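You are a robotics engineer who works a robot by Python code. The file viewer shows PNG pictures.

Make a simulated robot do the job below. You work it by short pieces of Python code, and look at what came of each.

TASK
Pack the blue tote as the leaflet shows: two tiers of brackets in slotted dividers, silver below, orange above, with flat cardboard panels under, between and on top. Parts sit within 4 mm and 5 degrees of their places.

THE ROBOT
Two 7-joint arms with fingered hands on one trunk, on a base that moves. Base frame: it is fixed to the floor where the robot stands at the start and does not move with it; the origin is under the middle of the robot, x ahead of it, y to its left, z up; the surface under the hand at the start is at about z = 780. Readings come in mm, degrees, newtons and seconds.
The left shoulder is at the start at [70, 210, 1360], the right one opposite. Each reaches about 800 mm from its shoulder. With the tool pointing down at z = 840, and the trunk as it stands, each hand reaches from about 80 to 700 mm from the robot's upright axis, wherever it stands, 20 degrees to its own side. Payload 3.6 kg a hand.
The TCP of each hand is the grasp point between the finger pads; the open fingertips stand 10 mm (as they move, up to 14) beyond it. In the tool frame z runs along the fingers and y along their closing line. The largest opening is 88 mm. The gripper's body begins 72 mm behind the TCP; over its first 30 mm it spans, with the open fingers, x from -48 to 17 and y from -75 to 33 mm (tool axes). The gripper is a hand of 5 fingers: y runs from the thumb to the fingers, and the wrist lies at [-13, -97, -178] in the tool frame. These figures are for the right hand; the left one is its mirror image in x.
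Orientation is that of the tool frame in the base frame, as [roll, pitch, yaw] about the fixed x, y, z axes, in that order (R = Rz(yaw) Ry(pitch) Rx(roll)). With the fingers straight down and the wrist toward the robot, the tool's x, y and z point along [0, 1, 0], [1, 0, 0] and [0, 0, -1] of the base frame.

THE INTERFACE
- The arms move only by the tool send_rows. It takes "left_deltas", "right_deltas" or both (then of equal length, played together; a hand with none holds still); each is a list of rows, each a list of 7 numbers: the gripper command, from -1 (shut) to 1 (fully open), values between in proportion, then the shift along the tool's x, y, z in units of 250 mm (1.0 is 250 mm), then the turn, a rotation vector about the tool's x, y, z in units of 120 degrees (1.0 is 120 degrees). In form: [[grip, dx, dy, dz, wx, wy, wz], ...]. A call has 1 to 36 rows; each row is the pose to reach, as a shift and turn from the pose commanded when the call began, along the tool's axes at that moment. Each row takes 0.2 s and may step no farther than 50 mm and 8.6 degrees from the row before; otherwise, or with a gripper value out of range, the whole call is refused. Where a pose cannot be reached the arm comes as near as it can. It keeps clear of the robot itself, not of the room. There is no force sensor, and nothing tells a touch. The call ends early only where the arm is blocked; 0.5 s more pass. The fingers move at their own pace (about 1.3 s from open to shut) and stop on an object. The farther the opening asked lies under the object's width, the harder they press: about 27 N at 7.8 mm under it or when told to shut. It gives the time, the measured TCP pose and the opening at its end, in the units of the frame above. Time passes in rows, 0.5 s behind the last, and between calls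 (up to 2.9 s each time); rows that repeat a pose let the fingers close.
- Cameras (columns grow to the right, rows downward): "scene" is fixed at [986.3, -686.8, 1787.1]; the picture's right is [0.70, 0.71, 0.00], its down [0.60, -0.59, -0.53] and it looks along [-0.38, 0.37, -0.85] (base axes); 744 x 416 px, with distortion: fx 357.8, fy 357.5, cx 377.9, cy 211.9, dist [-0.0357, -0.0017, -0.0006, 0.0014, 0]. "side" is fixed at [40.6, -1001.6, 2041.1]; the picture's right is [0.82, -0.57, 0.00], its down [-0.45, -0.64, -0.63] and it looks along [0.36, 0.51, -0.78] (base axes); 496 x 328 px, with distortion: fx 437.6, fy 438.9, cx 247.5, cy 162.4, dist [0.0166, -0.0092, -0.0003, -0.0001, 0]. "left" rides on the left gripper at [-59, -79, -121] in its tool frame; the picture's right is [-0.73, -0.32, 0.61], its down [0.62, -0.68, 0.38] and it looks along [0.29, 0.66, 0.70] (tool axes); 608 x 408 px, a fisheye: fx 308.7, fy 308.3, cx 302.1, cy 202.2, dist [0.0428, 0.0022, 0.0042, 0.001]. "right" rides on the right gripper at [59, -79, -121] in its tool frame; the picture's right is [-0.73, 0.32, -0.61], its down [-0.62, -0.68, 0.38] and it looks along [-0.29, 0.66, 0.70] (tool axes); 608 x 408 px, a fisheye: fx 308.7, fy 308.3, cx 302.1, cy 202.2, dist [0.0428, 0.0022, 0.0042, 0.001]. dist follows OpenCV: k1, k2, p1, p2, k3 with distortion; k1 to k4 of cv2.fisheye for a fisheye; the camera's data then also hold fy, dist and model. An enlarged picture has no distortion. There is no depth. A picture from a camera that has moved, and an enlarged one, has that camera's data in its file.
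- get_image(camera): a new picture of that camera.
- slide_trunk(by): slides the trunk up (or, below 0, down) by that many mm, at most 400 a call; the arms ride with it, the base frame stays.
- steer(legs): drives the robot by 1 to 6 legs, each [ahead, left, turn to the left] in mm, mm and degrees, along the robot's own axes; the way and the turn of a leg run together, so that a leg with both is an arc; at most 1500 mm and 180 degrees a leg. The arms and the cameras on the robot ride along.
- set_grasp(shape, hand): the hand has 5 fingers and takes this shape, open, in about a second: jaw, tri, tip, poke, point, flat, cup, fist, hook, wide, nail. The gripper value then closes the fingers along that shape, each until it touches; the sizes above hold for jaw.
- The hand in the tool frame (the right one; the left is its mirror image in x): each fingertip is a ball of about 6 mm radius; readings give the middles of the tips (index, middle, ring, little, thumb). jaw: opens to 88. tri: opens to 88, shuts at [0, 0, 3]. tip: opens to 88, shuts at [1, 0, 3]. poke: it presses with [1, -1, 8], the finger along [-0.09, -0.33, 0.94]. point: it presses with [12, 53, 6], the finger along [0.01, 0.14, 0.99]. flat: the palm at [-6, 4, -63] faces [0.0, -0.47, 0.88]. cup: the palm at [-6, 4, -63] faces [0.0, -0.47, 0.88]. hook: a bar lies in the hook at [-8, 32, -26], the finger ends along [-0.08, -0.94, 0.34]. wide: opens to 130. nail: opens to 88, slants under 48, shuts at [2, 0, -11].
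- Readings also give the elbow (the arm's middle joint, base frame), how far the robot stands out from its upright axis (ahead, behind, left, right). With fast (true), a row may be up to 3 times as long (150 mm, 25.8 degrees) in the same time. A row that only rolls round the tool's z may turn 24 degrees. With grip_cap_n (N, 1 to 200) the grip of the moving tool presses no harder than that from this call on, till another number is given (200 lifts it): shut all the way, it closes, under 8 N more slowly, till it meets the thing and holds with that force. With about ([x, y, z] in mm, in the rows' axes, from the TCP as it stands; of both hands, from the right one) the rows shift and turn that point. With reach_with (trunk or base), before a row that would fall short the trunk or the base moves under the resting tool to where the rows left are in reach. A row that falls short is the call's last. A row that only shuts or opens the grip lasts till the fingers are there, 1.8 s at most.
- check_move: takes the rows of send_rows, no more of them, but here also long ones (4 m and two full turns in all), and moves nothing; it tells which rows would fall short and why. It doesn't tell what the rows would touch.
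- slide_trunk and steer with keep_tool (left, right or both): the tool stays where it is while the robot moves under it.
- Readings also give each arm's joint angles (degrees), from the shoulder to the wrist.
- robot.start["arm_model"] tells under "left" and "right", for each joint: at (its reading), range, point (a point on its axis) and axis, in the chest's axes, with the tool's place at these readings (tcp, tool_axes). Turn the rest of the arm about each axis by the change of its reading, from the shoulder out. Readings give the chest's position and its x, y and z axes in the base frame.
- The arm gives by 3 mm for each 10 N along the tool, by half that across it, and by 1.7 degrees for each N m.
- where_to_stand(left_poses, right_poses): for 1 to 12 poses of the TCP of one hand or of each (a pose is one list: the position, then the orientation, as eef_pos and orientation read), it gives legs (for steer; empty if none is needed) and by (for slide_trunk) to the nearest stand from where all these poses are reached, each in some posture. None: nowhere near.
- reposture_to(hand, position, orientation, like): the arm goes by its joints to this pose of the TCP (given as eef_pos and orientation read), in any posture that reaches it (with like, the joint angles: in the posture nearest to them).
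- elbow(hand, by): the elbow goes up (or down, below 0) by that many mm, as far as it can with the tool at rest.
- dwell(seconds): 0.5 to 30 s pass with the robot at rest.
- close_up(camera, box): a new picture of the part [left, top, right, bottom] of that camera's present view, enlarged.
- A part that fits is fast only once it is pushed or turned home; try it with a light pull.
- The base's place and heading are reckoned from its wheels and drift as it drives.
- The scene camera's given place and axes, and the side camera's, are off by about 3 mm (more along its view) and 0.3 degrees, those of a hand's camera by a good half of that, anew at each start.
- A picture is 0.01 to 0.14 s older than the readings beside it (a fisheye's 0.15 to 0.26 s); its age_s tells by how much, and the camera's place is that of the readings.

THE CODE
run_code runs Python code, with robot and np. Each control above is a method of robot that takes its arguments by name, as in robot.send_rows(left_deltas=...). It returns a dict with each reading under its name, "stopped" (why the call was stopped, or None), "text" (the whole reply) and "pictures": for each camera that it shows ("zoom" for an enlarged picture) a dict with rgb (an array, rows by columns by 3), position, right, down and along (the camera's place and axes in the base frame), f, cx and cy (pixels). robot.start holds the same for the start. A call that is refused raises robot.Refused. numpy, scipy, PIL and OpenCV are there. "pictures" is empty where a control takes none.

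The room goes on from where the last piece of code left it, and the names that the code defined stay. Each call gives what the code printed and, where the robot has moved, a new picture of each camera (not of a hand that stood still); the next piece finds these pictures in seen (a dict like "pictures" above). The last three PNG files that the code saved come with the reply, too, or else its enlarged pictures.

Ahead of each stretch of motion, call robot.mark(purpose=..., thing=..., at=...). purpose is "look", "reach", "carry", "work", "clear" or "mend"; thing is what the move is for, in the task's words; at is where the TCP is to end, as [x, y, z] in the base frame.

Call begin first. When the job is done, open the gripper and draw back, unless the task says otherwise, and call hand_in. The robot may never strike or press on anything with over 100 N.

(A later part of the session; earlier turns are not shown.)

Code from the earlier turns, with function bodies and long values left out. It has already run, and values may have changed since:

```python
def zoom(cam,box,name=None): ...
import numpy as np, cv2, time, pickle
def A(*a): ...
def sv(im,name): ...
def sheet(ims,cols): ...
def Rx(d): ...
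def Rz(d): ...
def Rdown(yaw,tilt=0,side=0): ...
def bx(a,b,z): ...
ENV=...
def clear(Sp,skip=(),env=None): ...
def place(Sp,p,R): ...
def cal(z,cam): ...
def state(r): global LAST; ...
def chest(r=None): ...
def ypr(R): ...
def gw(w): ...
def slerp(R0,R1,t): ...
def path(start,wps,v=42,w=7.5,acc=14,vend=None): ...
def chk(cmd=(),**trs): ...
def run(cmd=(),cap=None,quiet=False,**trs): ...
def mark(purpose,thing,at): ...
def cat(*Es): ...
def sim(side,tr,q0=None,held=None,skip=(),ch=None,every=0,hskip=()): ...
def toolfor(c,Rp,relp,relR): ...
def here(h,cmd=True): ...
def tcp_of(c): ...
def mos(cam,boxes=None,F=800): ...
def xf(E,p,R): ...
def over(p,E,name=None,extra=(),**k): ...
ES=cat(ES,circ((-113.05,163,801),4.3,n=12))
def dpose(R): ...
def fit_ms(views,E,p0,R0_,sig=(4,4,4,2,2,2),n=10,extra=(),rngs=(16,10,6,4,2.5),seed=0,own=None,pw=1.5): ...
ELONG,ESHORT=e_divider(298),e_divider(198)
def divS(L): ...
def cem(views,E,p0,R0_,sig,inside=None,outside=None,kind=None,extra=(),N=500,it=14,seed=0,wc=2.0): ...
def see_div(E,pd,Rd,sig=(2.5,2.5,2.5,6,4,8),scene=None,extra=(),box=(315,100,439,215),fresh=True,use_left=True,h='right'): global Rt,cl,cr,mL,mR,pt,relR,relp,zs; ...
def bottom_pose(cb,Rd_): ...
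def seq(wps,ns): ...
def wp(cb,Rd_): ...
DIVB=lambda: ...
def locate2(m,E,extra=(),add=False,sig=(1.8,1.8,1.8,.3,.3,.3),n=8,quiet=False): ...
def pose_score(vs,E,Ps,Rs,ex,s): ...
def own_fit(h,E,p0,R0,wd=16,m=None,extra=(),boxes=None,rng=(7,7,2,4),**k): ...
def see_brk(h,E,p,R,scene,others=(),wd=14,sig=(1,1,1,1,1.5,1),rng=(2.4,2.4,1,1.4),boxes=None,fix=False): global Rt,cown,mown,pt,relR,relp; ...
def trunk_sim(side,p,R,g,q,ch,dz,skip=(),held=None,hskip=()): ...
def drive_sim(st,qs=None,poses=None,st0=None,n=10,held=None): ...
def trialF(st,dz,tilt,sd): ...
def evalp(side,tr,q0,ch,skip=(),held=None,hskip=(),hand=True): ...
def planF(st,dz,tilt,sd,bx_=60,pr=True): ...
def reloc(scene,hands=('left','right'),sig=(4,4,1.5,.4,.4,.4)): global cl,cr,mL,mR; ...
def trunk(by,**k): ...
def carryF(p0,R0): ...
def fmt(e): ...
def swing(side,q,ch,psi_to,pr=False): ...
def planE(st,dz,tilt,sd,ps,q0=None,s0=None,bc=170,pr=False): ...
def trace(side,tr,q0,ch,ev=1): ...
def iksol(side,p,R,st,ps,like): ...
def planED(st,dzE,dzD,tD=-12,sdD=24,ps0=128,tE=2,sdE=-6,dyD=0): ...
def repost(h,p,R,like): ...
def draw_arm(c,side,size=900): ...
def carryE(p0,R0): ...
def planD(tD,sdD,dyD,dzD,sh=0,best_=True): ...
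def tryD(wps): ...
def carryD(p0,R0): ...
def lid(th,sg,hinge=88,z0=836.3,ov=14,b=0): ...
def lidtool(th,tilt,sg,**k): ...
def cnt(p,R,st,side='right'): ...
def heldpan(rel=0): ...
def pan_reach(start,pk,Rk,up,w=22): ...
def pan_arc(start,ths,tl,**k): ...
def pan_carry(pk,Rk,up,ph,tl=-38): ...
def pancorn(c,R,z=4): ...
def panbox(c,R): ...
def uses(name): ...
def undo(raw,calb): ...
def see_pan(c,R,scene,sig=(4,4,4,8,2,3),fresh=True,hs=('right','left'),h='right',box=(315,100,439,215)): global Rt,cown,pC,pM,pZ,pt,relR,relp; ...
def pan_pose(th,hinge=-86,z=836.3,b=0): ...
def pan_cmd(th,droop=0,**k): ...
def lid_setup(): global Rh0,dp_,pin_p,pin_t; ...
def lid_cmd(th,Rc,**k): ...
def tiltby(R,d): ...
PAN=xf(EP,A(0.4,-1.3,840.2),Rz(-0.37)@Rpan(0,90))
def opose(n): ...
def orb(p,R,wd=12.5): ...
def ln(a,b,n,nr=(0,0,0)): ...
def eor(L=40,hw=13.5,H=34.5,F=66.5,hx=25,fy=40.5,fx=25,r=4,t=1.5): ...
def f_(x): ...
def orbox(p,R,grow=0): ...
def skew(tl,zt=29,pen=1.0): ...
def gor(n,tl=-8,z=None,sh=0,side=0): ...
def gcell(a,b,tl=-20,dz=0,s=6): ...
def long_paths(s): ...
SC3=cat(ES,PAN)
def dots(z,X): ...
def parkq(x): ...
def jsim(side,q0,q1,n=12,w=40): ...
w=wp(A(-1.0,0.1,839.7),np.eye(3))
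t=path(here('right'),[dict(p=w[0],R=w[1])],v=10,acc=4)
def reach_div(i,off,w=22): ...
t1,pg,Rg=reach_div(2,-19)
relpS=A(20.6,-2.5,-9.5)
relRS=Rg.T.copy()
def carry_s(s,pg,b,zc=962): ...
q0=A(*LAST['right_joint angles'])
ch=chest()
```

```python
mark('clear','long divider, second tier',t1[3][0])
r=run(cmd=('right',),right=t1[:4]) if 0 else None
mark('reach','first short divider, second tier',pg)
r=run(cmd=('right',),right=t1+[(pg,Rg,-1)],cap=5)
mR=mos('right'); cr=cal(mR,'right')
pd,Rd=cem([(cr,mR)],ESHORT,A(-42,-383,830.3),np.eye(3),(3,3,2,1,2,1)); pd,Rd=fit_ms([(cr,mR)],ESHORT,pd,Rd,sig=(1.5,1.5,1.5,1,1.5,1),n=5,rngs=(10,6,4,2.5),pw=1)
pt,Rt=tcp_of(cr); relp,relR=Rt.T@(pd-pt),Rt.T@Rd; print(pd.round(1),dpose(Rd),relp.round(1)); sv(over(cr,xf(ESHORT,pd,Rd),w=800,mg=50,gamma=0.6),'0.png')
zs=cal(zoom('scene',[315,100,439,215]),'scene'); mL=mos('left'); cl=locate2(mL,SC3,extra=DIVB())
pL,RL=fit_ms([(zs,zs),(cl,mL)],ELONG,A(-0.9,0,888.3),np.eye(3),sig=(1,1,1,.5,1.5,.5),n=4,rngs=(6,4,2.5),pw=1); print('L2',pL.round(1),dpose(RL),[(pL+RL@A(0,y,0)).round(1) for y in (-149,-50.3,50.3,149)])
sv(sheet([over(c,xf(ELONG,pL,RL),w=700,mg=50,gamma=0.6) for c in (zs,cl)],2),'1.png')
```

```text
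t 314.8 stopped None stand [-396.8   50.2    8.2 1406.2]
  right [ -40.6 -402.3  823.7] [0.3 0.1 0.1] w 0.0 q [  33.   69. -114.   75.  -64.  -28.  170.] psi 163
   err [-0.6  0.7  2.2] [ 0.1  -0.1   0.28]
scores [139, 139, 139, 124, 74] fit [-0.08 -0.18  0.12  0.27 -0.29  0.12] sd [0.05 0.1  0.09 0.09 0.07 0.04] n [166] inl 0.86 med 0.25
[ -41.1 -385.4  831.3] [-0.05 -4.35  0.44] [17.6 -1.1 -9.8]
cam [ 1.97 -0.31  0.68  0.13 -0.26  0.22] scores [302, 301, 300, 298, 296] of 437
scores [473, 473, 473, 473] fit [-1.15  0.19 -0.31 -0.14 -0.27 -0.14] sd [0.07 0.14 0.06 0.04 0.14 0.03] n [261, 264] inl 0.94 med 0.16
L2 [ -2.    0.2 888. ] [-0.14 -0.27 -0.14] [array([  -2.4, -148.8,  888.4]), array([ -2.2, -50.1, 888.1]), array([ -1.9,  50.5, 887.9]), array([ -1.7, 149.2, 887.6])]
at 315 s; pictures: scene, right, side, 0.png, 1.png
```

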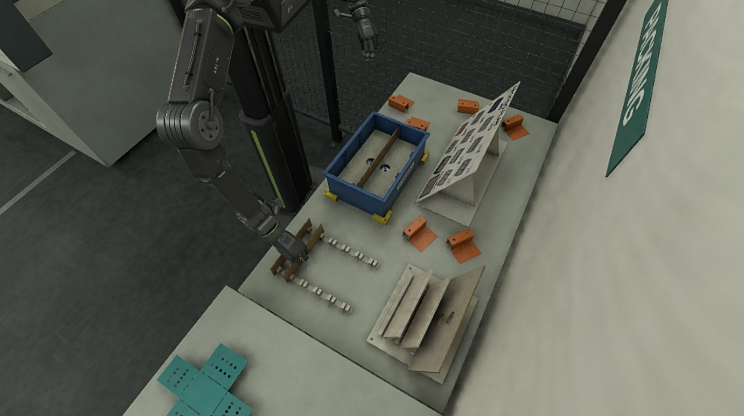

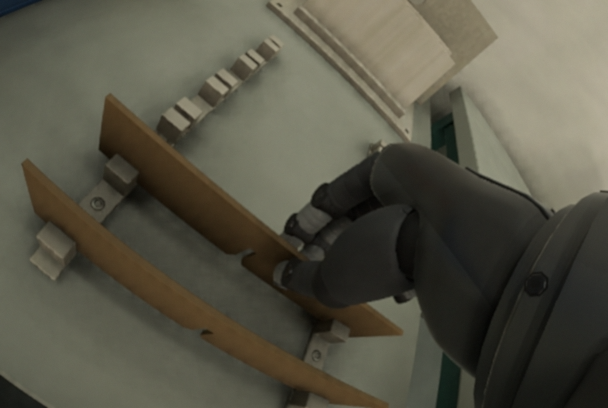

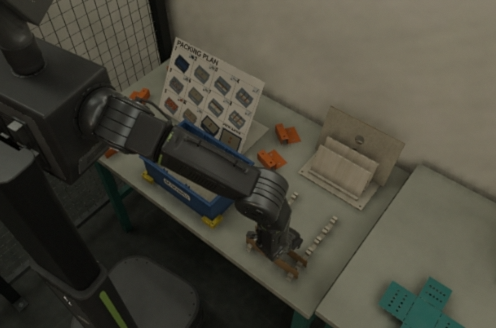

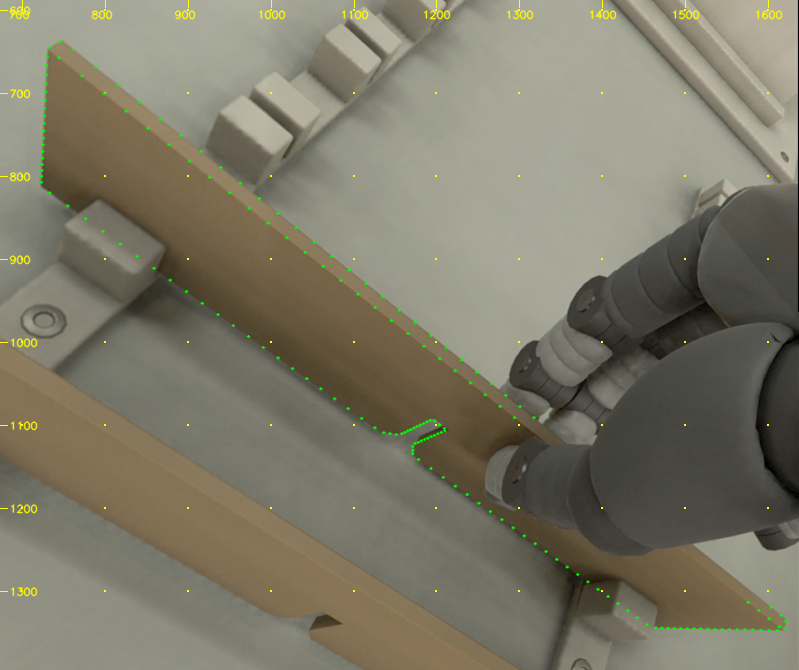

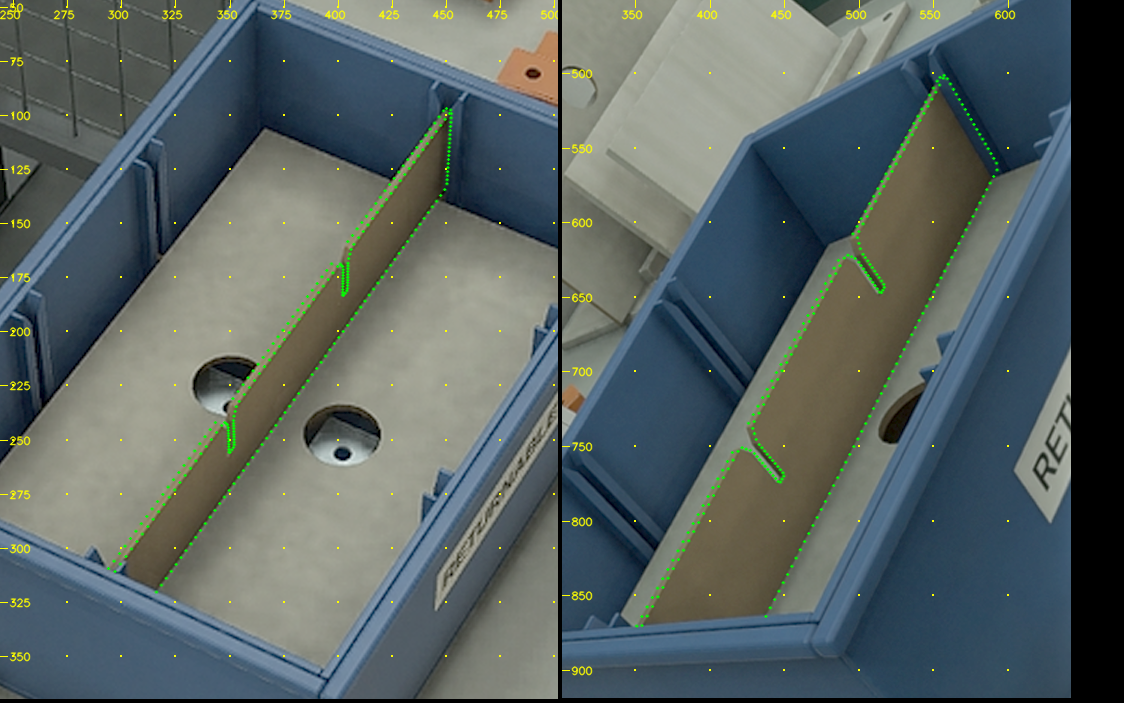

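```python
d2=ENV.pop('div2'); ENV['L2']=bx((-3.4,-0.4),(-149,149),(840,888.2)); EL2=xf(ELONG,A(-1.8,0.2,888.1),np.eye(3)); EL2=EL2[abs(EL2[:,1])<142]; SC4=cat(ES,PAN,EL2[EL2[:,2]>886])
relpS=A(17.6,-2,-9.8); t2=carry_s(here('right'),pg,50.5,961)
sim('right',t2,held=place(divS(198),relpS,relRS),every=3); x=chk(right=t2)
assert 'every row is in reach' in x['text']
mark('carry','first short divider, second tier',t2[-1][0]-A(0,0,73))
r=run(cmd=('right',),right=t2)
pd,Rd=see_div(ESHORT,A(-0.9,50.5,961),Rz(90),scene=SC4,extra=DIVB())
```

```text
right 21 rows arm (133.2, 'div1')@0 self (165.6, 'chest')@20 hand (33.4, 'div1')@0 held (12.0, 'rib1')@20 short 0.0 psi [161, 153, 138, 126, 116, 115, 127] end [  87.   24. -143.   97.   60.   -0.   16.]
    0 [ -40. -403.  831.] ((133.2, 'div1'), (237.4, 'chest'), (33.4, 'div1'), (12.6, 'table')) [  35.   71. -114.   77.  -62.  -27.  167.]
    3 [ -42. -392.  897.] ((195.0, 'div1'), (247.4, 'chest'), (69.2, 'div1'), (47.1, 'div1')) [  42.   84. -114.   94.  -55.  -23.  150.]
    6 [ -37. -327.  971.] ((261.5, 'div1'), (248.1, 'chest'), (138.5, 'div1'), (63.6, 'toteR')) [  45.   94. -106.  113.  -30.  -14.  109.]
    9 [ -23. -237.  969.] ((226.6, 'toteN'), (248.2, 'chest'), (85.9, 'toteR'), (30.0, 'toteR')) [  45.   86. -101.  117.    2.  -14.   66.]
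    12 [  -8. -147.  968.] ((198.2, 'toteR'), (239.1, 'chest'), (56.7, 'ribR'), (28.5, 'toteN')) [  61.   74. -112.  116.   28.  -16.   34.]
    15 [  7. -58. 966.] ((189.4, 'toteR'), (217.2, 'chest'), (68.0, 'L2'), (27.0, 'toteN')) [  75.   55. -126.  111.   44.  -14.   20.]
    18 [ 17.  28. 958.] ((192.8, 'ribR'), (178.8, 'chest'), (60.4, 'L2'), (18.8, 'toteN')) [  86.   31. -140.  101.   58.   -4.   15.]
check(21 rows): every row is in reach
t 320.3 stopped None stand [-396.8   50.3    8.2 1406. ]
  right [ 17.4  49.7 950.9] [90.1  0.2 -0.1] w 0.4 q [  86.   26. -141.   98.   68.   -1.    6.] psi 129
   err [ 0.7 -2.8 -0.3] [ 0.2  -0.1   0.08]
cam [-3.65 -0.58  0.64  0.03  0.53 -0.28] scores [272, 272, 272, 272, 272] of 719
scores [358, 358, 357, 357, 357, 252] fit [-0.33  1.12 -0.7  -0.14 -0.5   0.35] sd [0.04 0.05 0.05 0.04 0.07 0.03] n [161, 138, 169] inl 0.80 med 0.50
true-cmd [-1.7  0.2 -1.5] div [ -2.4  53.  958.8] [91.11 -1.41 -4.48] rel [17.3  0.4 -9.3] [-1.2  4.7  0.9] 
 corners [[96.6, 55.1, 961.1], [97.8, 51.4, 913.2], [-101.3, 50.9, 956.5], [-100.1, 47.2, 908.7]]
at 320 s; pictures: scene, right, side, 0.png
```

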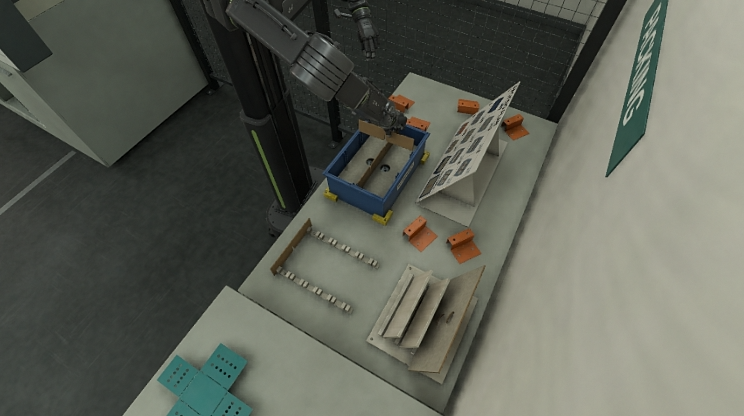

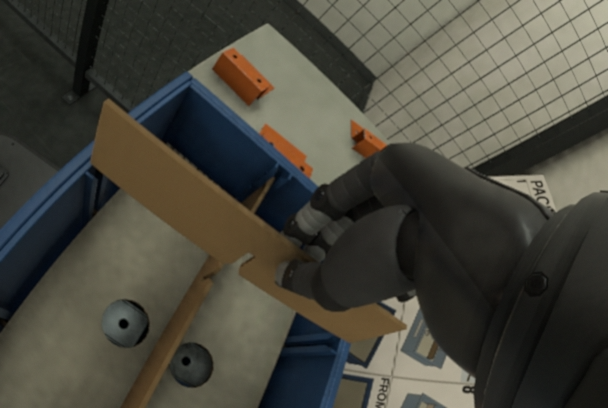

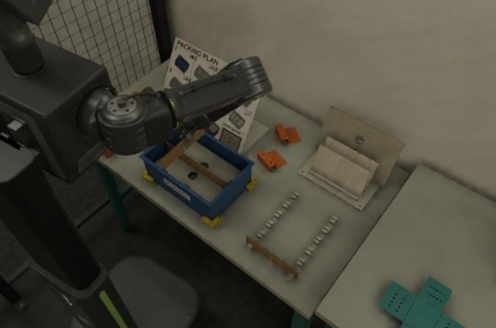

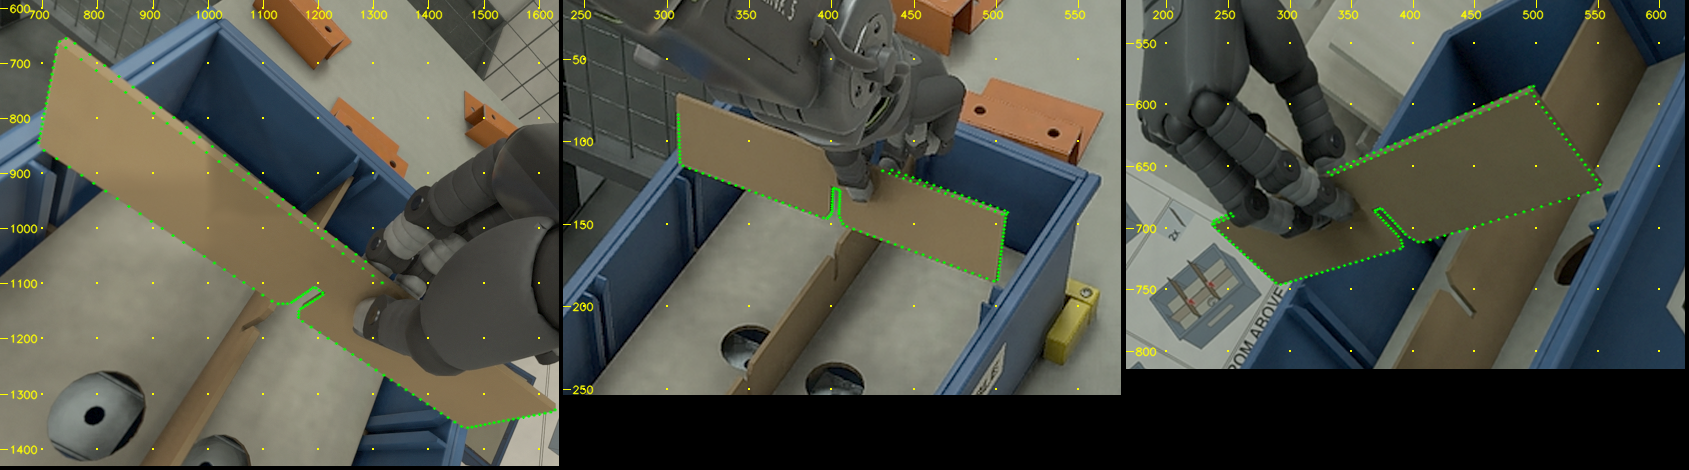

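```python
R9=Rz(90)
ws=[wp(A(1.0,50.5,908.5),R9@Rx(-2)),wp(A(1.2,50.5,901.5),R9@Rx(-2.2)),wp(A(-1.3,50.5,899.5),R9@Rx(-2.2)),wp(A(-1.3,50.5,893),R9@Rx(-0.8)),wp(A(-1.1,50.5,886),R9)]
t=seq(ws,[3,2,2,2,2]); print([x[0].round(1).tolist() for x in t],ypr(t[-1][1]).round(1)); sim('right',t); x=chk(right=t)
assert 'every row is in reach' in x['text']
r=run(cmd=('right',),right=t)
pd,Rd=see_div(ESHORT,bottom_pose(A(-1.1,50.5,886),R9),R9,scene=SC4,extra=DIVB(),sig=(2,2,3,3,3,2))
```

```text
[[17.3, 51.8, 950.5], [17.9, 51.1, 949.8], [18.5, 50.3, 949.0], [18.5, 50.3, 945.6], [18.6, 50.3, 942.1], [17.3, 50.3, 941.1], [16.1, 50.3, 940.1], [16.5, 50.3, 936.6], [17.0, 50.3, 933.2], [17.4, 50.3, 929.6], [17.7, 50.3, 926.0]] [88.8  4.5  1.4]
right 11 rows arm (150.7, 'rib2')@10 self (162.3, 'chest')@10 hand (30.0, 'L2')@10 held - short 0.0 psi [129, 128, 127, 127, 127, 126, 126, 129, 132, 134, 136] end [  83.   22. -146.   91.   67.   10.    9.]
check(11 rows): every row is in reach
t 323.0 stopped None stand [-396.8   50.2    8.2 1406. ]
  right [ 16.6  49.6 925.7] [89.   4.2  1.2] w 0.0 q [  82.   24. -144.   92.   66.    8.    8.] psi 134
   err [-1.2 -0.7 -0.3] [-0.28 -0.2   0.2 ]
cam [-2.69 -2.75  1.21 -0.23  0.28 -0.62] scores [251, 250, 250, 250, 250] of 705
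scores [295, 295, 295, 295, 295, 200] fit [ 0.77  1.56  0.24 -0.16 -0.18  0.48] sd [0.04 0.05 0.05 0.05 0.07 0.03] n [147, 77, 155] inl 0.80 med 0.36
true-cmd [-2.2  1.8 -0.8] div [ -1.7  51.7 933.8] [90.01 -1.39 -0.21] rel [17.3 -0.  -8.4] [-1.2  4.5  2.1] 
 corners [[97.3, 51.8, 936.2], [98.5, 51.6, 888.2], [-100.6, 51.7, 931.4], [-99.5, 51.5, 883.4]]
at 323 s; pictures: scene, right, side, 0.png
```

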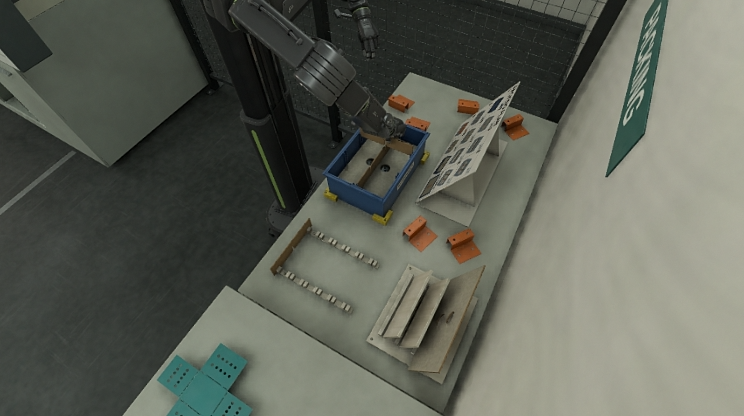

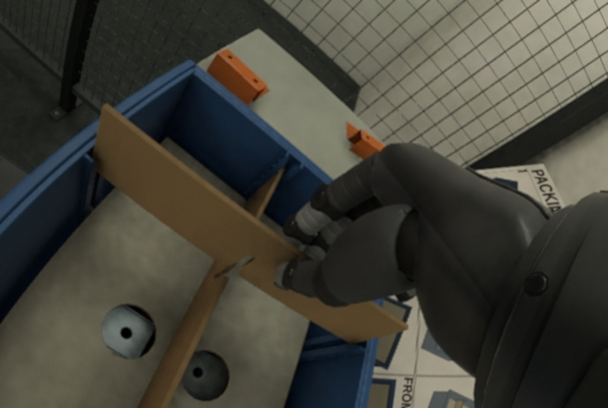

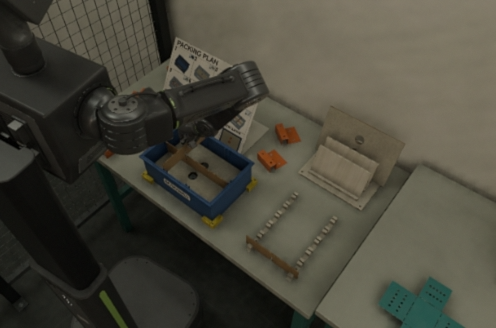

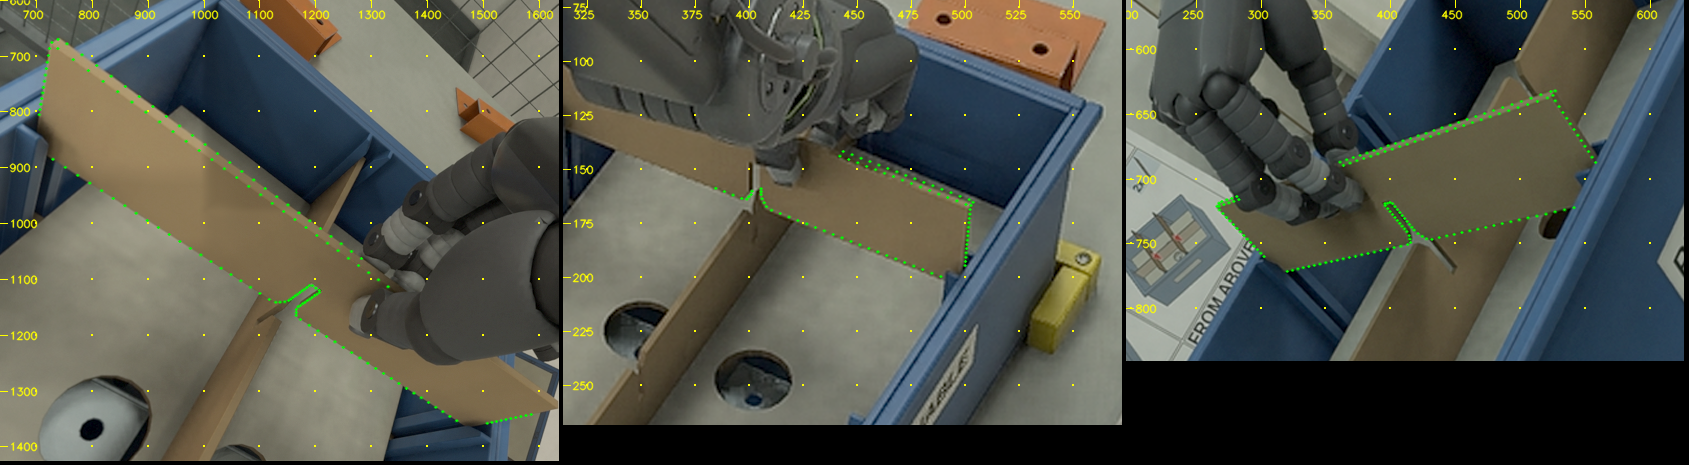

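```python
ws=[wp(A(-1.2,51.0,878),R9),wp(A(-1.2,50.8,846),R9@Rx(0.2)),wp(A(-1.2,50.8,839.4),R9@Rx(0.2))]
t=seq(ws,[2,4,2]); print([x[0].round(1).tolist() for x in t],ypr(t[-1][1]).round(1)); sim('right',t); x=chk(right=t)
assert 'every row is in reach' in x['text']
r=run(cmd=('right',),right=t)
pd,Rd=see_div(ESHORT,bottom_pose(A(-1.1,50.8,840.2),R9),R9,scene=SC4,extra=DIVB(),sig=(1.5,1.5,2,1.5,1.5,1))
```

```text
[[17.9, 50.0, 921.9], [18.0, 49.6, 917.8], [18.0, 49.6, 909.7], [18.1, 49.5, 901.7], [18.1, 49.5, 893.7], [18.1, 49.4, 885.7], [18.1, 49.4, 882.4], [18.1, 49.4, 879.1]] [88.6  4.7  3. ]
right 8 rows arm (105.6, 'rib2')@7 self (152.6, 'chest')@7 hand (4.2, 'L2')@7 held - short 0.0 psi [133, 135, 135, 136, 136, 137, 137, 137] end [  75.   19. -146.   79.   53.   15.   23.]
check(8 rows): every row is in reach
t 325.2 stopped None stand [-396.8   50.2    8.2 1403.6]
  right [ 17.7  49.5 880.4] [88.8  4.6  2.7] w 1.1 q [  75.   20. -144.   81.   50.   12.   24.] psi 135
   err [-0.4  0.1  1.3] [-0.07 -0.3   0.1 ]
cam [-2.62 -3.38  1.24 -0.14  0.33 -0.66] scores [209, 209, 209, 209, 209] of 637
scores [174, 173, 173, 163, 147, 100] fit [ 1.1   2.89  1.01  0.12 -0.39  0.75] sd [0.06 0.08 0.06 0.07 0.08 0.05] n [104, 42, 81] inl 0.75 med 0.30
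true-cmd [-2.5  2.4 -0.2] div [ -1.3  50.9 889. ] [90.22  0.69  0.52] rel [17.3 -0.5 -9.4] [-1.3  4.1  1.6] 
 corners [[97.7, 51.3, 887.8], [97.1, 51.7, 839.8], [-100.3, 50.5, 890.2], [-100.9, 51.0, 842.2]]
at 325 s; pictures: scene, right, side, 0.png
```

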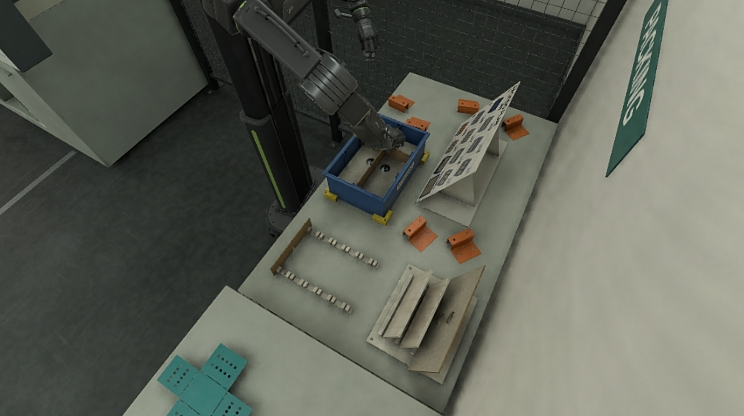

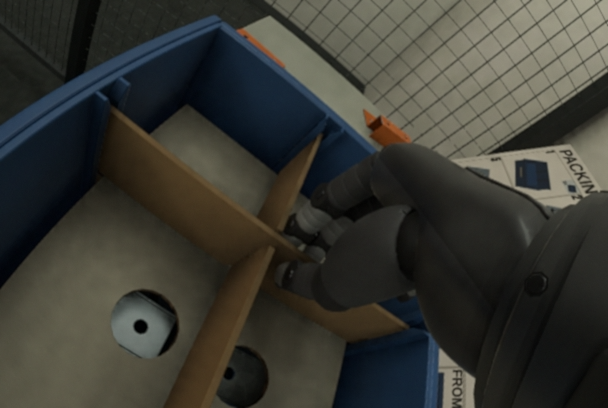

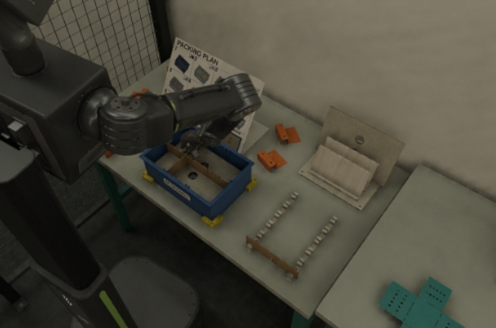

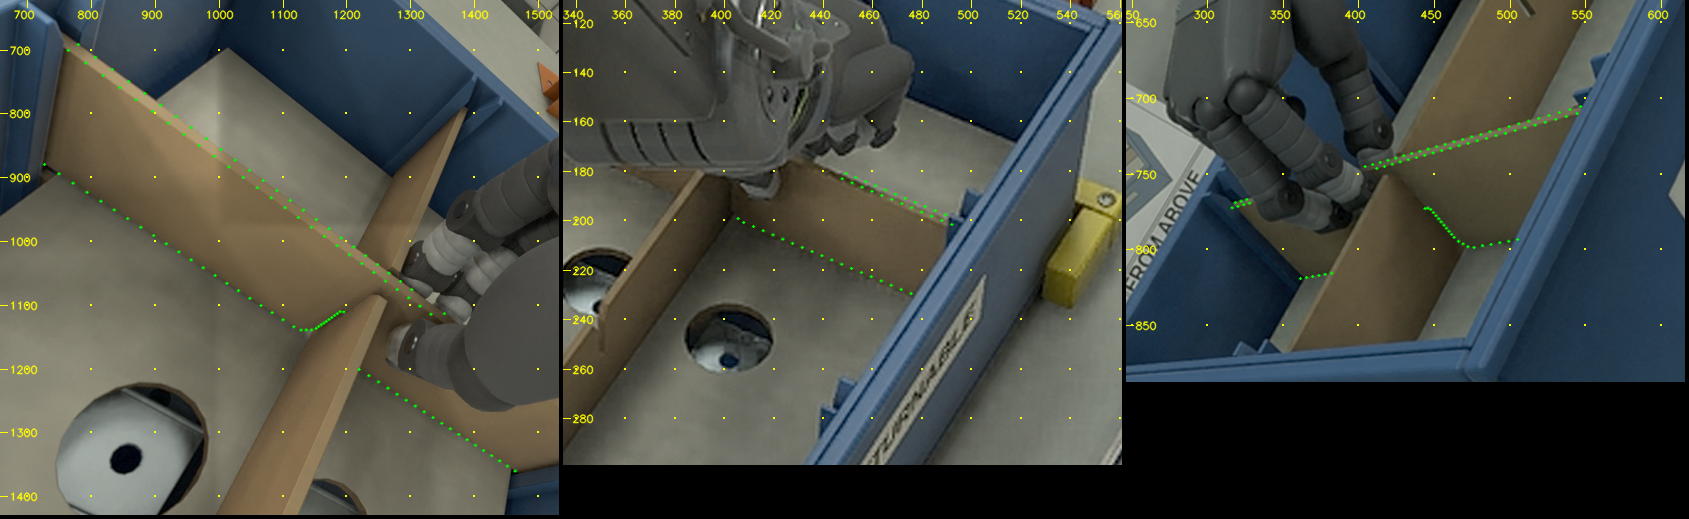

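```python
ENV['S3']=bx((-99,99),(49.2,52.2),(840,888.2))
t1,pg,Rg=reach_div(1,-20.5); qe=sim('right',t1,skip=('div1','L2','S3'),every=3); x=chk(right=t1)
t2=carry_s((pg,Rg,-1),pg,-50.4,961); qe=sim('right',t2,q0=qe,skip=('div1',),every=3); t3=path(t2[-1],[dict(p=t2[-1][0]-A(0,0,74))],v=14); qe=sim('right',t3,q0=qe)
```

```text
right 21 rows arm (106.0, 'rib2')@0 self (154.8, 'chest')@0 hand (28.2, 'floor')@0 held - short 0.1 psi [136, 136, 113, 113, 129, 149, 155] end [ -7.  72. -67.  79. -71. -24. 160.]
    0 [ 18.  49. 879.] ((106.0, 'rib2'), (154.8, 'chest'), (28.2, 'floor'), (999, '')) [  75.   20. -145.   80.   50.   14.   25.]
    3 [ 17.  23. 937.] ((157.1, 'ribR'), (173.3, 'chest'), (70.3, 'rib1'), (999, '')) [  85.   28. -146.   94.   50.   10.   25.]
    6 [ -5. -63. 944.] ((160.9, 'toteR'), (221.2, 'chest'), (71.2, 'ribR'), (999, '')) [  63.   59. -117.  109.   41.  -11.   20.]
    9 [ -28. -146.  942.] ((168.7, 'toteR'), (237.9, 'chest'), (31.2, 'toteR'), (999, '')) [ 30.  74. -85. 116.  12. -18.  49.]
    12 [ -51. -228.  941.] ((194.4, 'toteN'), (247.2, 'chest'), (57.6, 'toteR'), (999, '')) [  6.  83. -68. 118. -20. -25.  92.]
    15 [ -75. -334.  905.] ((219.2, 'toteN'), (248.0, 'chest'), (114.7, 'table'), (999, '')) [ -4.  85. -68. 106. -45. -28. 131.]
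    18 [ -88. -404.  845.] ((190.2, 'table'), (243.2, 'chest'), (54.7, 'table'), (999, '')) [ -8.  77. -67.  85. -66. -25. 157.]
check(21 rows): every row is in reach
right 21 rows arm (169.5, 'toteR')@20 self (201.4, 'chest')@20 hand (40.8, 'table')@0 held - short 0.0 psi [154, 159, 156, 139, 115, 94, 78] end [ 25.  50. -57. 101.  79. -50. -52.]
    0 [ -88. -404.  831.] ((176.6, 'table'), (240.6, 'chest'), (40.8, 'table'), (999, '')) [ -8.  74. -67.  82. -68. -24. 158.]
    3 [ -90. -393.  897.] ((240.7, 'table'), (248.3, 'chest'), (106.1, 'table'), (999, '')) [ -9.  87. -68.  98. -61. -27. 152.]
    6 [ -79. -340.  971.] ((280.1, 'toteR'), (246.0, 'chest'), (175.5, 'toteR'), (999, '')) [ -8.  99. -65. 115. -61. -23. 143.]
    9 [ -53. -274.  969.] ((254.8, 'toteR'), (248.3, 'chest'), (115.5, 'toteR'), (999, '')) [-12.  93. -51. 116. -41. -10. 108.]
    12 [ -27. -209.  968.] ((224.5, 'toteR'), (246.8, 'chest'), (67.4, 'toteR'), (999, '')) [  0.  82. -50. 115.  67. -15. -15.]
    15 [  -1. -143.  966.] ((202.6, 'toteR'), (234.9, 'chest'), (55.3, 'ribR'), (999, '')) [ 13.  69. -52. 110.  80. -34. -41.]
    18 [ 16. -73. 958.] ((177.3, 'toteR'), (211.0, 'chest'), (60.4, 'L2'), (999, '')) [ 23.  55. -55. 103.  80. -48. -51.]
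right 6 rows arm (94.3, 'toteR')@5 self (183.5, 'chest')@5 hand (1.8, 'L2')@5 held - short 0.0 psi [74, 74, 73, 73, 73, 73] end [ 22.  43. -58.  86.  81. -45. -64.]
at 325 s; pictures: scene, side
```

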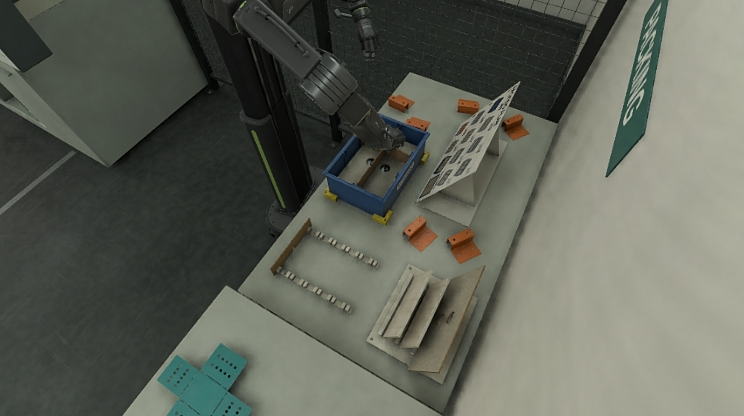

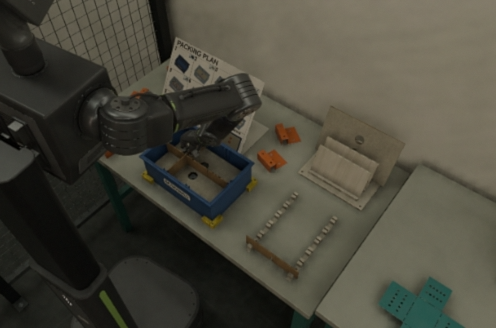

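```python
mark('reach','second short divider, second tier',pg)
r=run(cmd=('right',),right=t1+[(pg,Rg,-1)],cap=5)
mR=mos('right'); cr=cal(mR,'right')
pd,Rd=cem([(cr,mR)],ESHORT,A(-90,-384,830.3),np.eye(3),(3,3,2,1,2,1)); pd,Rd=fit_ms([(cr,mR)],ESHORT,pd,Rd,sig=(1.5,1.5,1.5,1,1.5,1),n=5,rngs=(10,6,4,2.5),pw=1)
pt,Rt=tcp_of(cr); relp,relR=Rt.T@(pd-pt),Rt.T@Rd; print(pd.round(1),dpose(Rd),relp.round(1)); sv(over(cr,xf(ESHORT,pd,Rd),w=800,mg=50,gamma=0.6),'0.png')
zs=cal(zoom('scene',[315,100,439,215]),'scene'); mL=mos('left'); cl=locate2(mL,SC4,extra=DIVB())
pL,RL=fit_ms([(zs,zs),(cl,mL)],ESHORT,A(-1,50.7,888.3),R9,sig=(1,1,1,.5,1.5,.5),n=4,rngs=(6,4,2.5),pw=1,extra=[ENV['L2']]); print('S3',pL.round(1),dpose(RL),[(pL+RL@A(0,y,0)).round(1) for y in (-99,99)])
sv(sheet([over(c,xf(ESHORT,pL,RL),w=700,mg=50,gamma=0.6,extra=[ENV['L2']]) for c in (zs,cl)],2),'1.png')
relpS=A(relp[0],-1,relp[2]); t2=carry_s(here('right'),pg,-50.4,961); sim('right',t2,skip=('div1',),held=place(divS(198),relpS,relRS),hskip=('div1',),every=2)
```

```text
t 332.6 stopped None stand [-396.8   50.3    8.2 1406.1]
  right [ -89.3 -405.3  821.2] [ 0.3  0.1 -0.2] w 1.0 q [ -6.  72. -69.  79. -71. -24. 160.] psi 155
   err [-1.3 -0.8 -0.3] [-0.2  -0.1   0.28]
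scores [139, 139, 138, 99, 79] fit [-0.11 -0.04  0.11  0.18 -0.4   0.05] sd [0.05 0.1  0.09 0.09 0.07 0.04] n [162] inl 0.86 med 0.29
[ -89.  -384.5  831.7] [-0.13 -4.51 -0.02] [ 20.   -1.  -10.2]
cam [ 2.36 -0.42  0.06  0.1  -0.34  0.24] scores [396, 395, 394, 394, 392] of 531
scores [256, 255, 254, 254] fit [ 0.4   0.28 -1.26  0.07  0.25 -0.31] sd [0.09 0.23 0.07 0.07 0.23 0.08] n [158, 132] inl 0.86 med 0.15
S3 [ -1.3  51.1 887. ] [89.69  0.07 -0.25] [array([ 97.7,  50.6, 886.9]), array([-100.3,   51.6,  887.2])]
right 21 rows arm (169.1, 'toteR')@20 self (203.7, 'chest')@20 hand (40.8, 'table')@0 held (12.0, 'rib2')@20 short 0.0 psi [154, 158, 155, 137, 116, 97, 82] end [ 30.  51. -63.  99.  81. -46. -52.]
    0 [ -88. -404.  831.] ((176.6, 'table'), (240.3, 'chest'), (40.8, 'table'), (12.9, 'table')) [ -6.  73. -69.  81. -68. -24. 158.]
    2 [ -89. -401.  867.] ((211.0, 'table'), (245.9, 'chest'), (76.0, 'table'), (48.2, 'table')) [ -7.  80. -69.  90. -63. -26. 154.]
    4 [ -91. -382.  935.] ((271.9, 'toteR'), (248.3, 'chest'), (144.4, 'table'), (102.0, 'toteR')) [ -7.  93. -70. 106. -60. -27. 150.]
    6 [ -79. -340.  971.] ((280.4, 'toteR'), (246.4, 'chest'), (175.6, 'toteR'), (73.7, 'toteN')) [ -6.  98. -66. 115. -60. -22. 141.]
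    8 [ -61. -297.  970.] ((263.2, 'toteN'), (247.9, 'chest'), (135.0, 'toteR'), (46.1, 'toteR')) [ -7.  95. -59. 116. -51. -14. 122.]
    10 [ -43. -253.  969.] ((238.6, 'toteR'), (248.6, 'chest'), (97.6, 'toteR'), (31.7, 'toteN')) [-14.  89. -43. 115.   9.  -7.  52.]
    12 [ -26. -209.  967.] ((224.5, 'toteR'), (246.8, 'chest'), (67.5, 'toteR'), (28.7, 'toteR')) [  9.  82. -59. 114.  67. -14. -14.]
    14 [  -8. -166.  966.] ((211.7, 'toteR'), (240.8, 'chest'), (55.4, 'toteR'), (27.6, 'toteN')) [ 17.  74. -60. 111.  80. -25. -34.]
    16 [  10. -122.  965.] ((194.6, 'toteR'), (229.5, 'chest'), (57.0, 'ribR'), (26.5, 'toteN')) [ 24.  65. -60. 106.  84. -37. -46.]
    18 [ 19. -74. 958.] ((176.9, 'toteR'), (213.1, 'chest'), (60.4, 'L2'), (18.8, 'toteN')) [ 29.  56. -62. 102.  83. -44. -51.]
    20 [ 19. -49. 951.] ((169.1, 'toteR'), (203.7, 'chest'), (53.8, 'L2'), (12.0, 'rib2')) [ 30.  51. -63.  99.  81. -46. -52.]
at 333 s; pictures: scene, right, side, 0.png, 1.png
```

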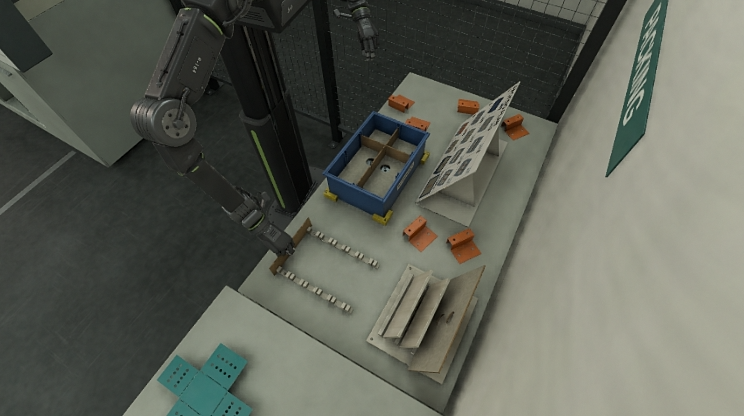

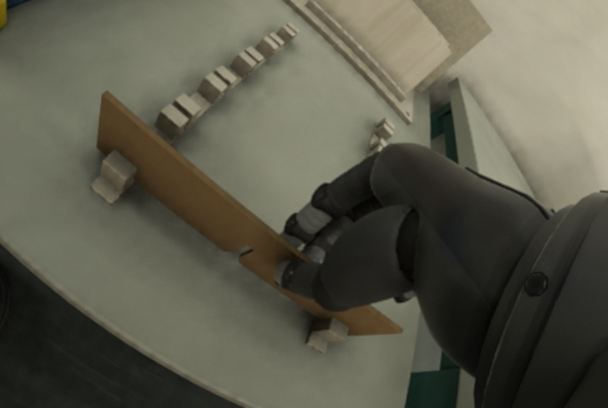

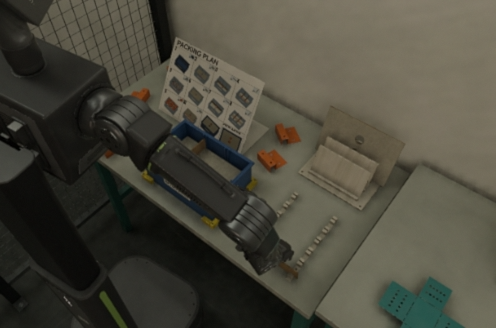

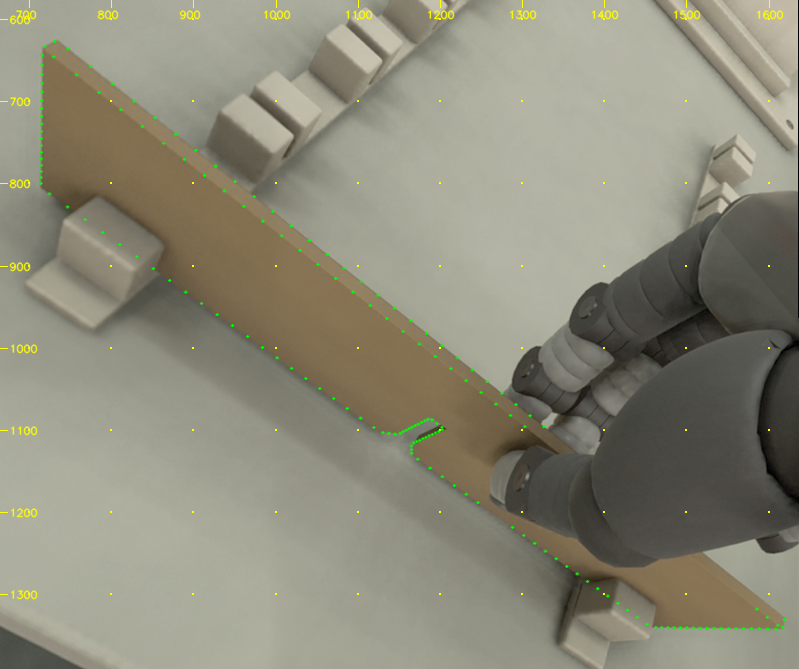

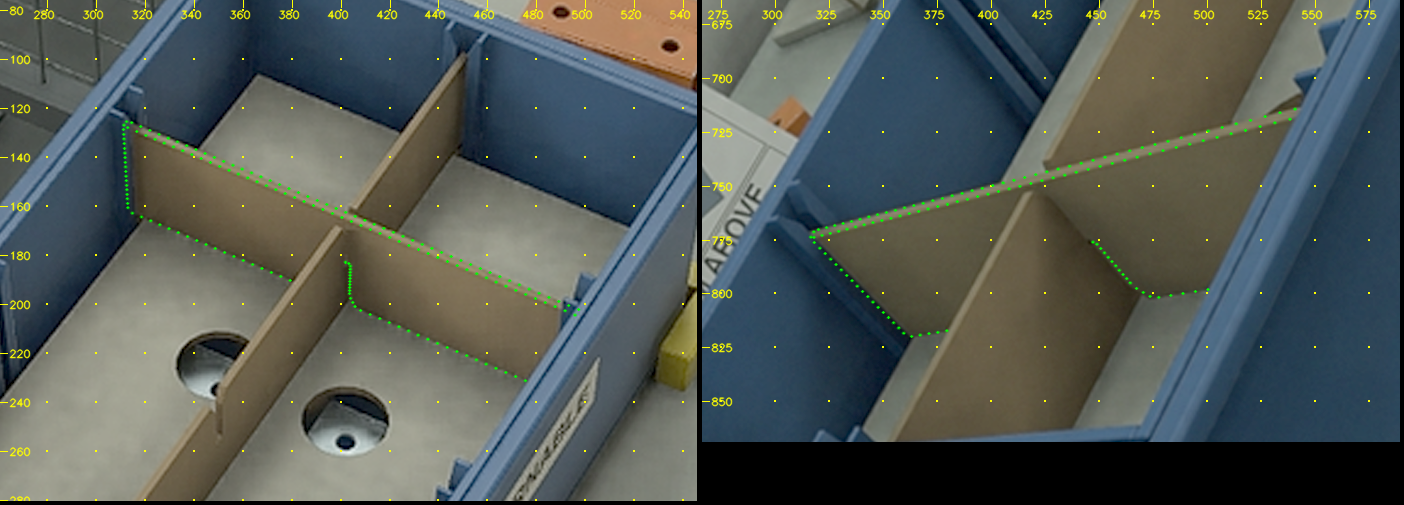

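```python
d1=ENV.pop('div1'); ES3=xf(ESHORT,A(-1.2,50.8,888),R9); SC5=cat(SC4,ES3[(ES3[:,2]>886)&(abs(ES3[:,0])<92)])
q0=A(*LAST['right_joint angles']); ch=chest(); Rh=Rdown(89,4.3,0); ph=A(19.5,-51.5,952)
def car(tm,sm):
    return path(here('right'),[dict(p=pg+A(0,0,30),v=14,r=15),dict(p=pg+A(-5,30,152),R=Rdown(9,0,0),r=80),dict(p=A(-40,-240,972),R=Rdown(45,tm,sm),r=60),dict(p=ph+A(0,-50,14),R=Rdown(83,3,0),r=40),dict(p=ph,R=Rh)],w=6,acc=10)
for tm,sm in ((0,0),(-10,0),(10,0),(0,8),(0,-8),(-10,6),(-10,-6)):
    t2=car(tm,sm); print(tm,sm,len(t2),fmt(evalp('right',t2,q0,ch)),min(clear(place(place(divS(198),relpS,relRS),p,R)) for p,R,g in t2[3:-3]))
```

```text
0 0 21 arm=(161.3, 'toteR') self=203.9 hand=(40.7, 'table') short=0.0 mg=14 jump=52 psi=77 q=[25, 51, -57, 98, 86, -46, -59] (25.4, 'toteN')
-10 0 22 arm=(161.0, 'toteR') self=186.3 hand=(40.4, 'table') short=6.8 mg=1 jump=83 psi=62 q=[13, 44, -38, 98, -102, 57, 119] (25.4, 'toteN')
10 0 21 arm=(172.4, 'toteR') self=201.0 hand=(40.9, 'table') short=13.5 mg=1 jump=61 psi=131 q=[85, 44, -143, 104, -111, -3, 171] (25.3, 'toteN')
0 8 21 arm=(161.2, 'toteR') self=205.5 hand=(40.8, 'table') short=0.0 mg=14 jump=9 psi=79 q=[27, 52, -60, 98, -93, 44, 122] (25.8, 'toteF')
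0 -8 21 arm=(161.3, 'toteR') self=211.1 hand=(40.9, 'table') short=0.0 mg=14 jump=28 psi=87 q=[37, 55, -74, 98, 93, -37, -58] (19.7, 'toteN')
-10 6 22 arm=(176.3, 'table') self=194.9 hand=(40.4, 'table') short=20.5 mg=0 jump=106 psi=143 q=[-66, 137, 15, 122, -45, -4, 112] (25.3, 'toteF')
-10 -6 22 arm=(161.2, 'toteR') self=195.8 hand=(40.5, 'table') short=0.0 mg=14 jump=30 psi=69 q=[18, 48, -47, 98, 82, -52, -59] (25.0, 'toteN')
at 333 s; pictures: none, as the robot has not moved
```

```python
pA,RA=gor('oA',-8); pc_,Rc_=gcell(-50,-100,dz=80)
for tm,sm in ((0,8),(0,12),(0,-8),(0,-12)):
    t2=car(tm,sm); e=evalp('right',t2,q0,ch); print(tm,sm,fmt(e))
    t3=path(t2[-1],[dict(p=t2[-1][0]-A(0,0,73))],v=14); e=evalp('right',t3,e['q'],ch); s=t3[-1]
    t4=path(s,[dict(p=s[0]+A(0,0,25),v=18,r=12),dict(p=s[0]+A(10,-10,70),R=slerp(s[1],RA,0.1),r=40),dict(p=pA+A(-15,0,110),R=slerp(s[1],RA,0.9),r=40),dict(p=pA+A(0,0,40),R=RA,r=10),dict(p=pA,v=14)]); e=evalp('right',t4,e['q'],ch,('oA','oAf')); print('    ',len(t4),fmt(e))
    t5=path(t4[-1],[dict(p=pA+A(0,0,30),v=14,r=15),dict(p=pA+A(-20,0,160),R=slerp(RA,Rc_,0.2),r=60),dict(p=pc_+A(20,0,20),R=slerp(RA,Rc_,0.93),r=20),dict(p=pc_,R=Rc_),dict(p=pc_-A(0,0,80),v=14)]); e=evalp('right',t5,e['q'],ch,('oA','oAf')); print('    ',len(t5),fmt(e))
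```

```text
0 8 arm=(161.2, 'toteR') self=205.5 hand=(40.8, 'table') short=0.0 mg=14 jump=9 psi=79 q=[27, 52, -60, 98, -93, 44, 122]
     20 arm=(37.9, 'toteR') self=82.1 hand=(6.0, 'L2') short=14.5 mg=0 jump=41 psi=180 q=[40, 9, 10, 10, -162, 20, 172]
     23 arm=(9.3, 'toteR') self=94.7 hand=(5.3, 'L2') short=19.1 mg=0 jump=25 psi=-110 q=[40, 11, -63, 10, -91, 65, 81]
0 12 arm=(161.0, 'toteR') self=187.1 hand=(40.4, 'table') short=2.6 mg=7 jump=77 psi=63 q=[13, 44, -39, 98, -102, 57, 120]
     20 arm=(36.9, 'toteF') self=78.6 hand=(6.0, 'L2') short=14.1 mg=1 jump=34 psi=-2 q=[36, 8, 13, 18, -163, 23, 170]
     23 arm=(9.9, 'toteR') self=88.7 hand=(5.3, 'L2') short=19.1 mg=0 jump=20 psi=-139 q=[40, 8, -34, 6, -118, 66, 78]
0 -8 arm=(161.3, 'toteR') self=211.1 hand=(40.9, 'table') short=0.0 mg=14 jump=28 psi=87 q=[37, 55, -74, 98, 93, -37, -58]
     20 arm=(42.9, 'toteF') self=108.8 hand=(6.0, 'L2') short=0.1 mg=22 jump=13 psi=59 q=[40, 14, -54, 24, 22, -33, 54]
     23 arm=(54.2, 'toteF') self=118.7 hand=(5.3, 'L2') short=0.1 mg=22 jump=12 psi=89 q=[27, 53, -77, 100, 54, -46, -33]
0 -12 arm=(161.3, 'toteR') self=212.2 hand=(40.4, 'table') short=0.1 mg=14 jump=24 psi=90 q=[40, 55, -78, 99, 94, -35, -59]
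     20 arm=(42.7, 'toteF') self=110.6 hand=(6.0, 'L2') short=0.1 mg=22 jump=13 psi=63 q=[40, 15, -57, 24, 24, -32, 55]
     23 arm=(54.0, 'toteF') self=121.1 hand=(5.3, 'L2') short=0.1 mg=23 jump=12 psi=91 q=[30, 53, -81, 100, 55, -45, -31]
at 333 s; pictures: none, as the robot has not moved
```

```python
t2=car(0,-10); sim('right',t2,held=place(divS(198),relpS,relRS)); x=chk(right=t2)
assert 'every row is in reach' in x['text'] and min(clear(place(place(divS(198),relpS,relRS),p,R))[0] for p,R,g in t2[3:-3])>12
mark('carry','second short divider, second tier',ph-A(0,0,73))
r=run(cmd=('right',),right=t2)
pd,Rd=see_div(ESHORT,A(-0.9,-50.5,961),Rz(90),scene=SC5,extra=DIVB())
```

```text
right 22 rows arm (161.3, 'toteR')@21 self (211.7, 'chest')@21 hand (40.3, 'table')@0 held (12.5, 'table')@0 short 0.1 psi [154, 158, 157, 142, 121, 108, 95, 88] end [ 38.  55. -76.  99.  94. -36. -58.]
check(22 rows): every row is in reach
t 338.0 stopped None stand [-396.8   50.3    8.2 1405.6]
  right [ 22.6 -50.5 954.1] [89.2  4.1 -0. ] w 0.4 q [ 36.  55. -72.  99.  91. -38. -57.] psi 86
   err [3.1 1.  2.1] [-0.2   0.    0.18]
cam [ 0.2  -2.21  1.09 -0.18  0.26 -0.36] scores [328, 320, 320, 320, 320] of 646
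scores [313, 312, 312, 310, 219, 181] fit [ 1.55  0.22  1.   -0.12 -0.09  0.06] sd [0.05 0.06 0.05 0.05 0.07 0.03] n [144, 75, 179] inl 0.84 med 0.40
true-cmd [0.  2.1 0.8] div [ -0.  -51.2 963.3] [92.1  -0.88  0.35] rel [ 19.4  -1.4 -10.8] [-3.1  3.9  0.4] 
 corners [[98.9, -47.6, 964.8], [99.7, -47.3, 916.8], [-98.9, -54.9, 961.7], [-98.2, -54.6, 913.7]]
at 338 s; pictures: scene, right, side, 0.png
```

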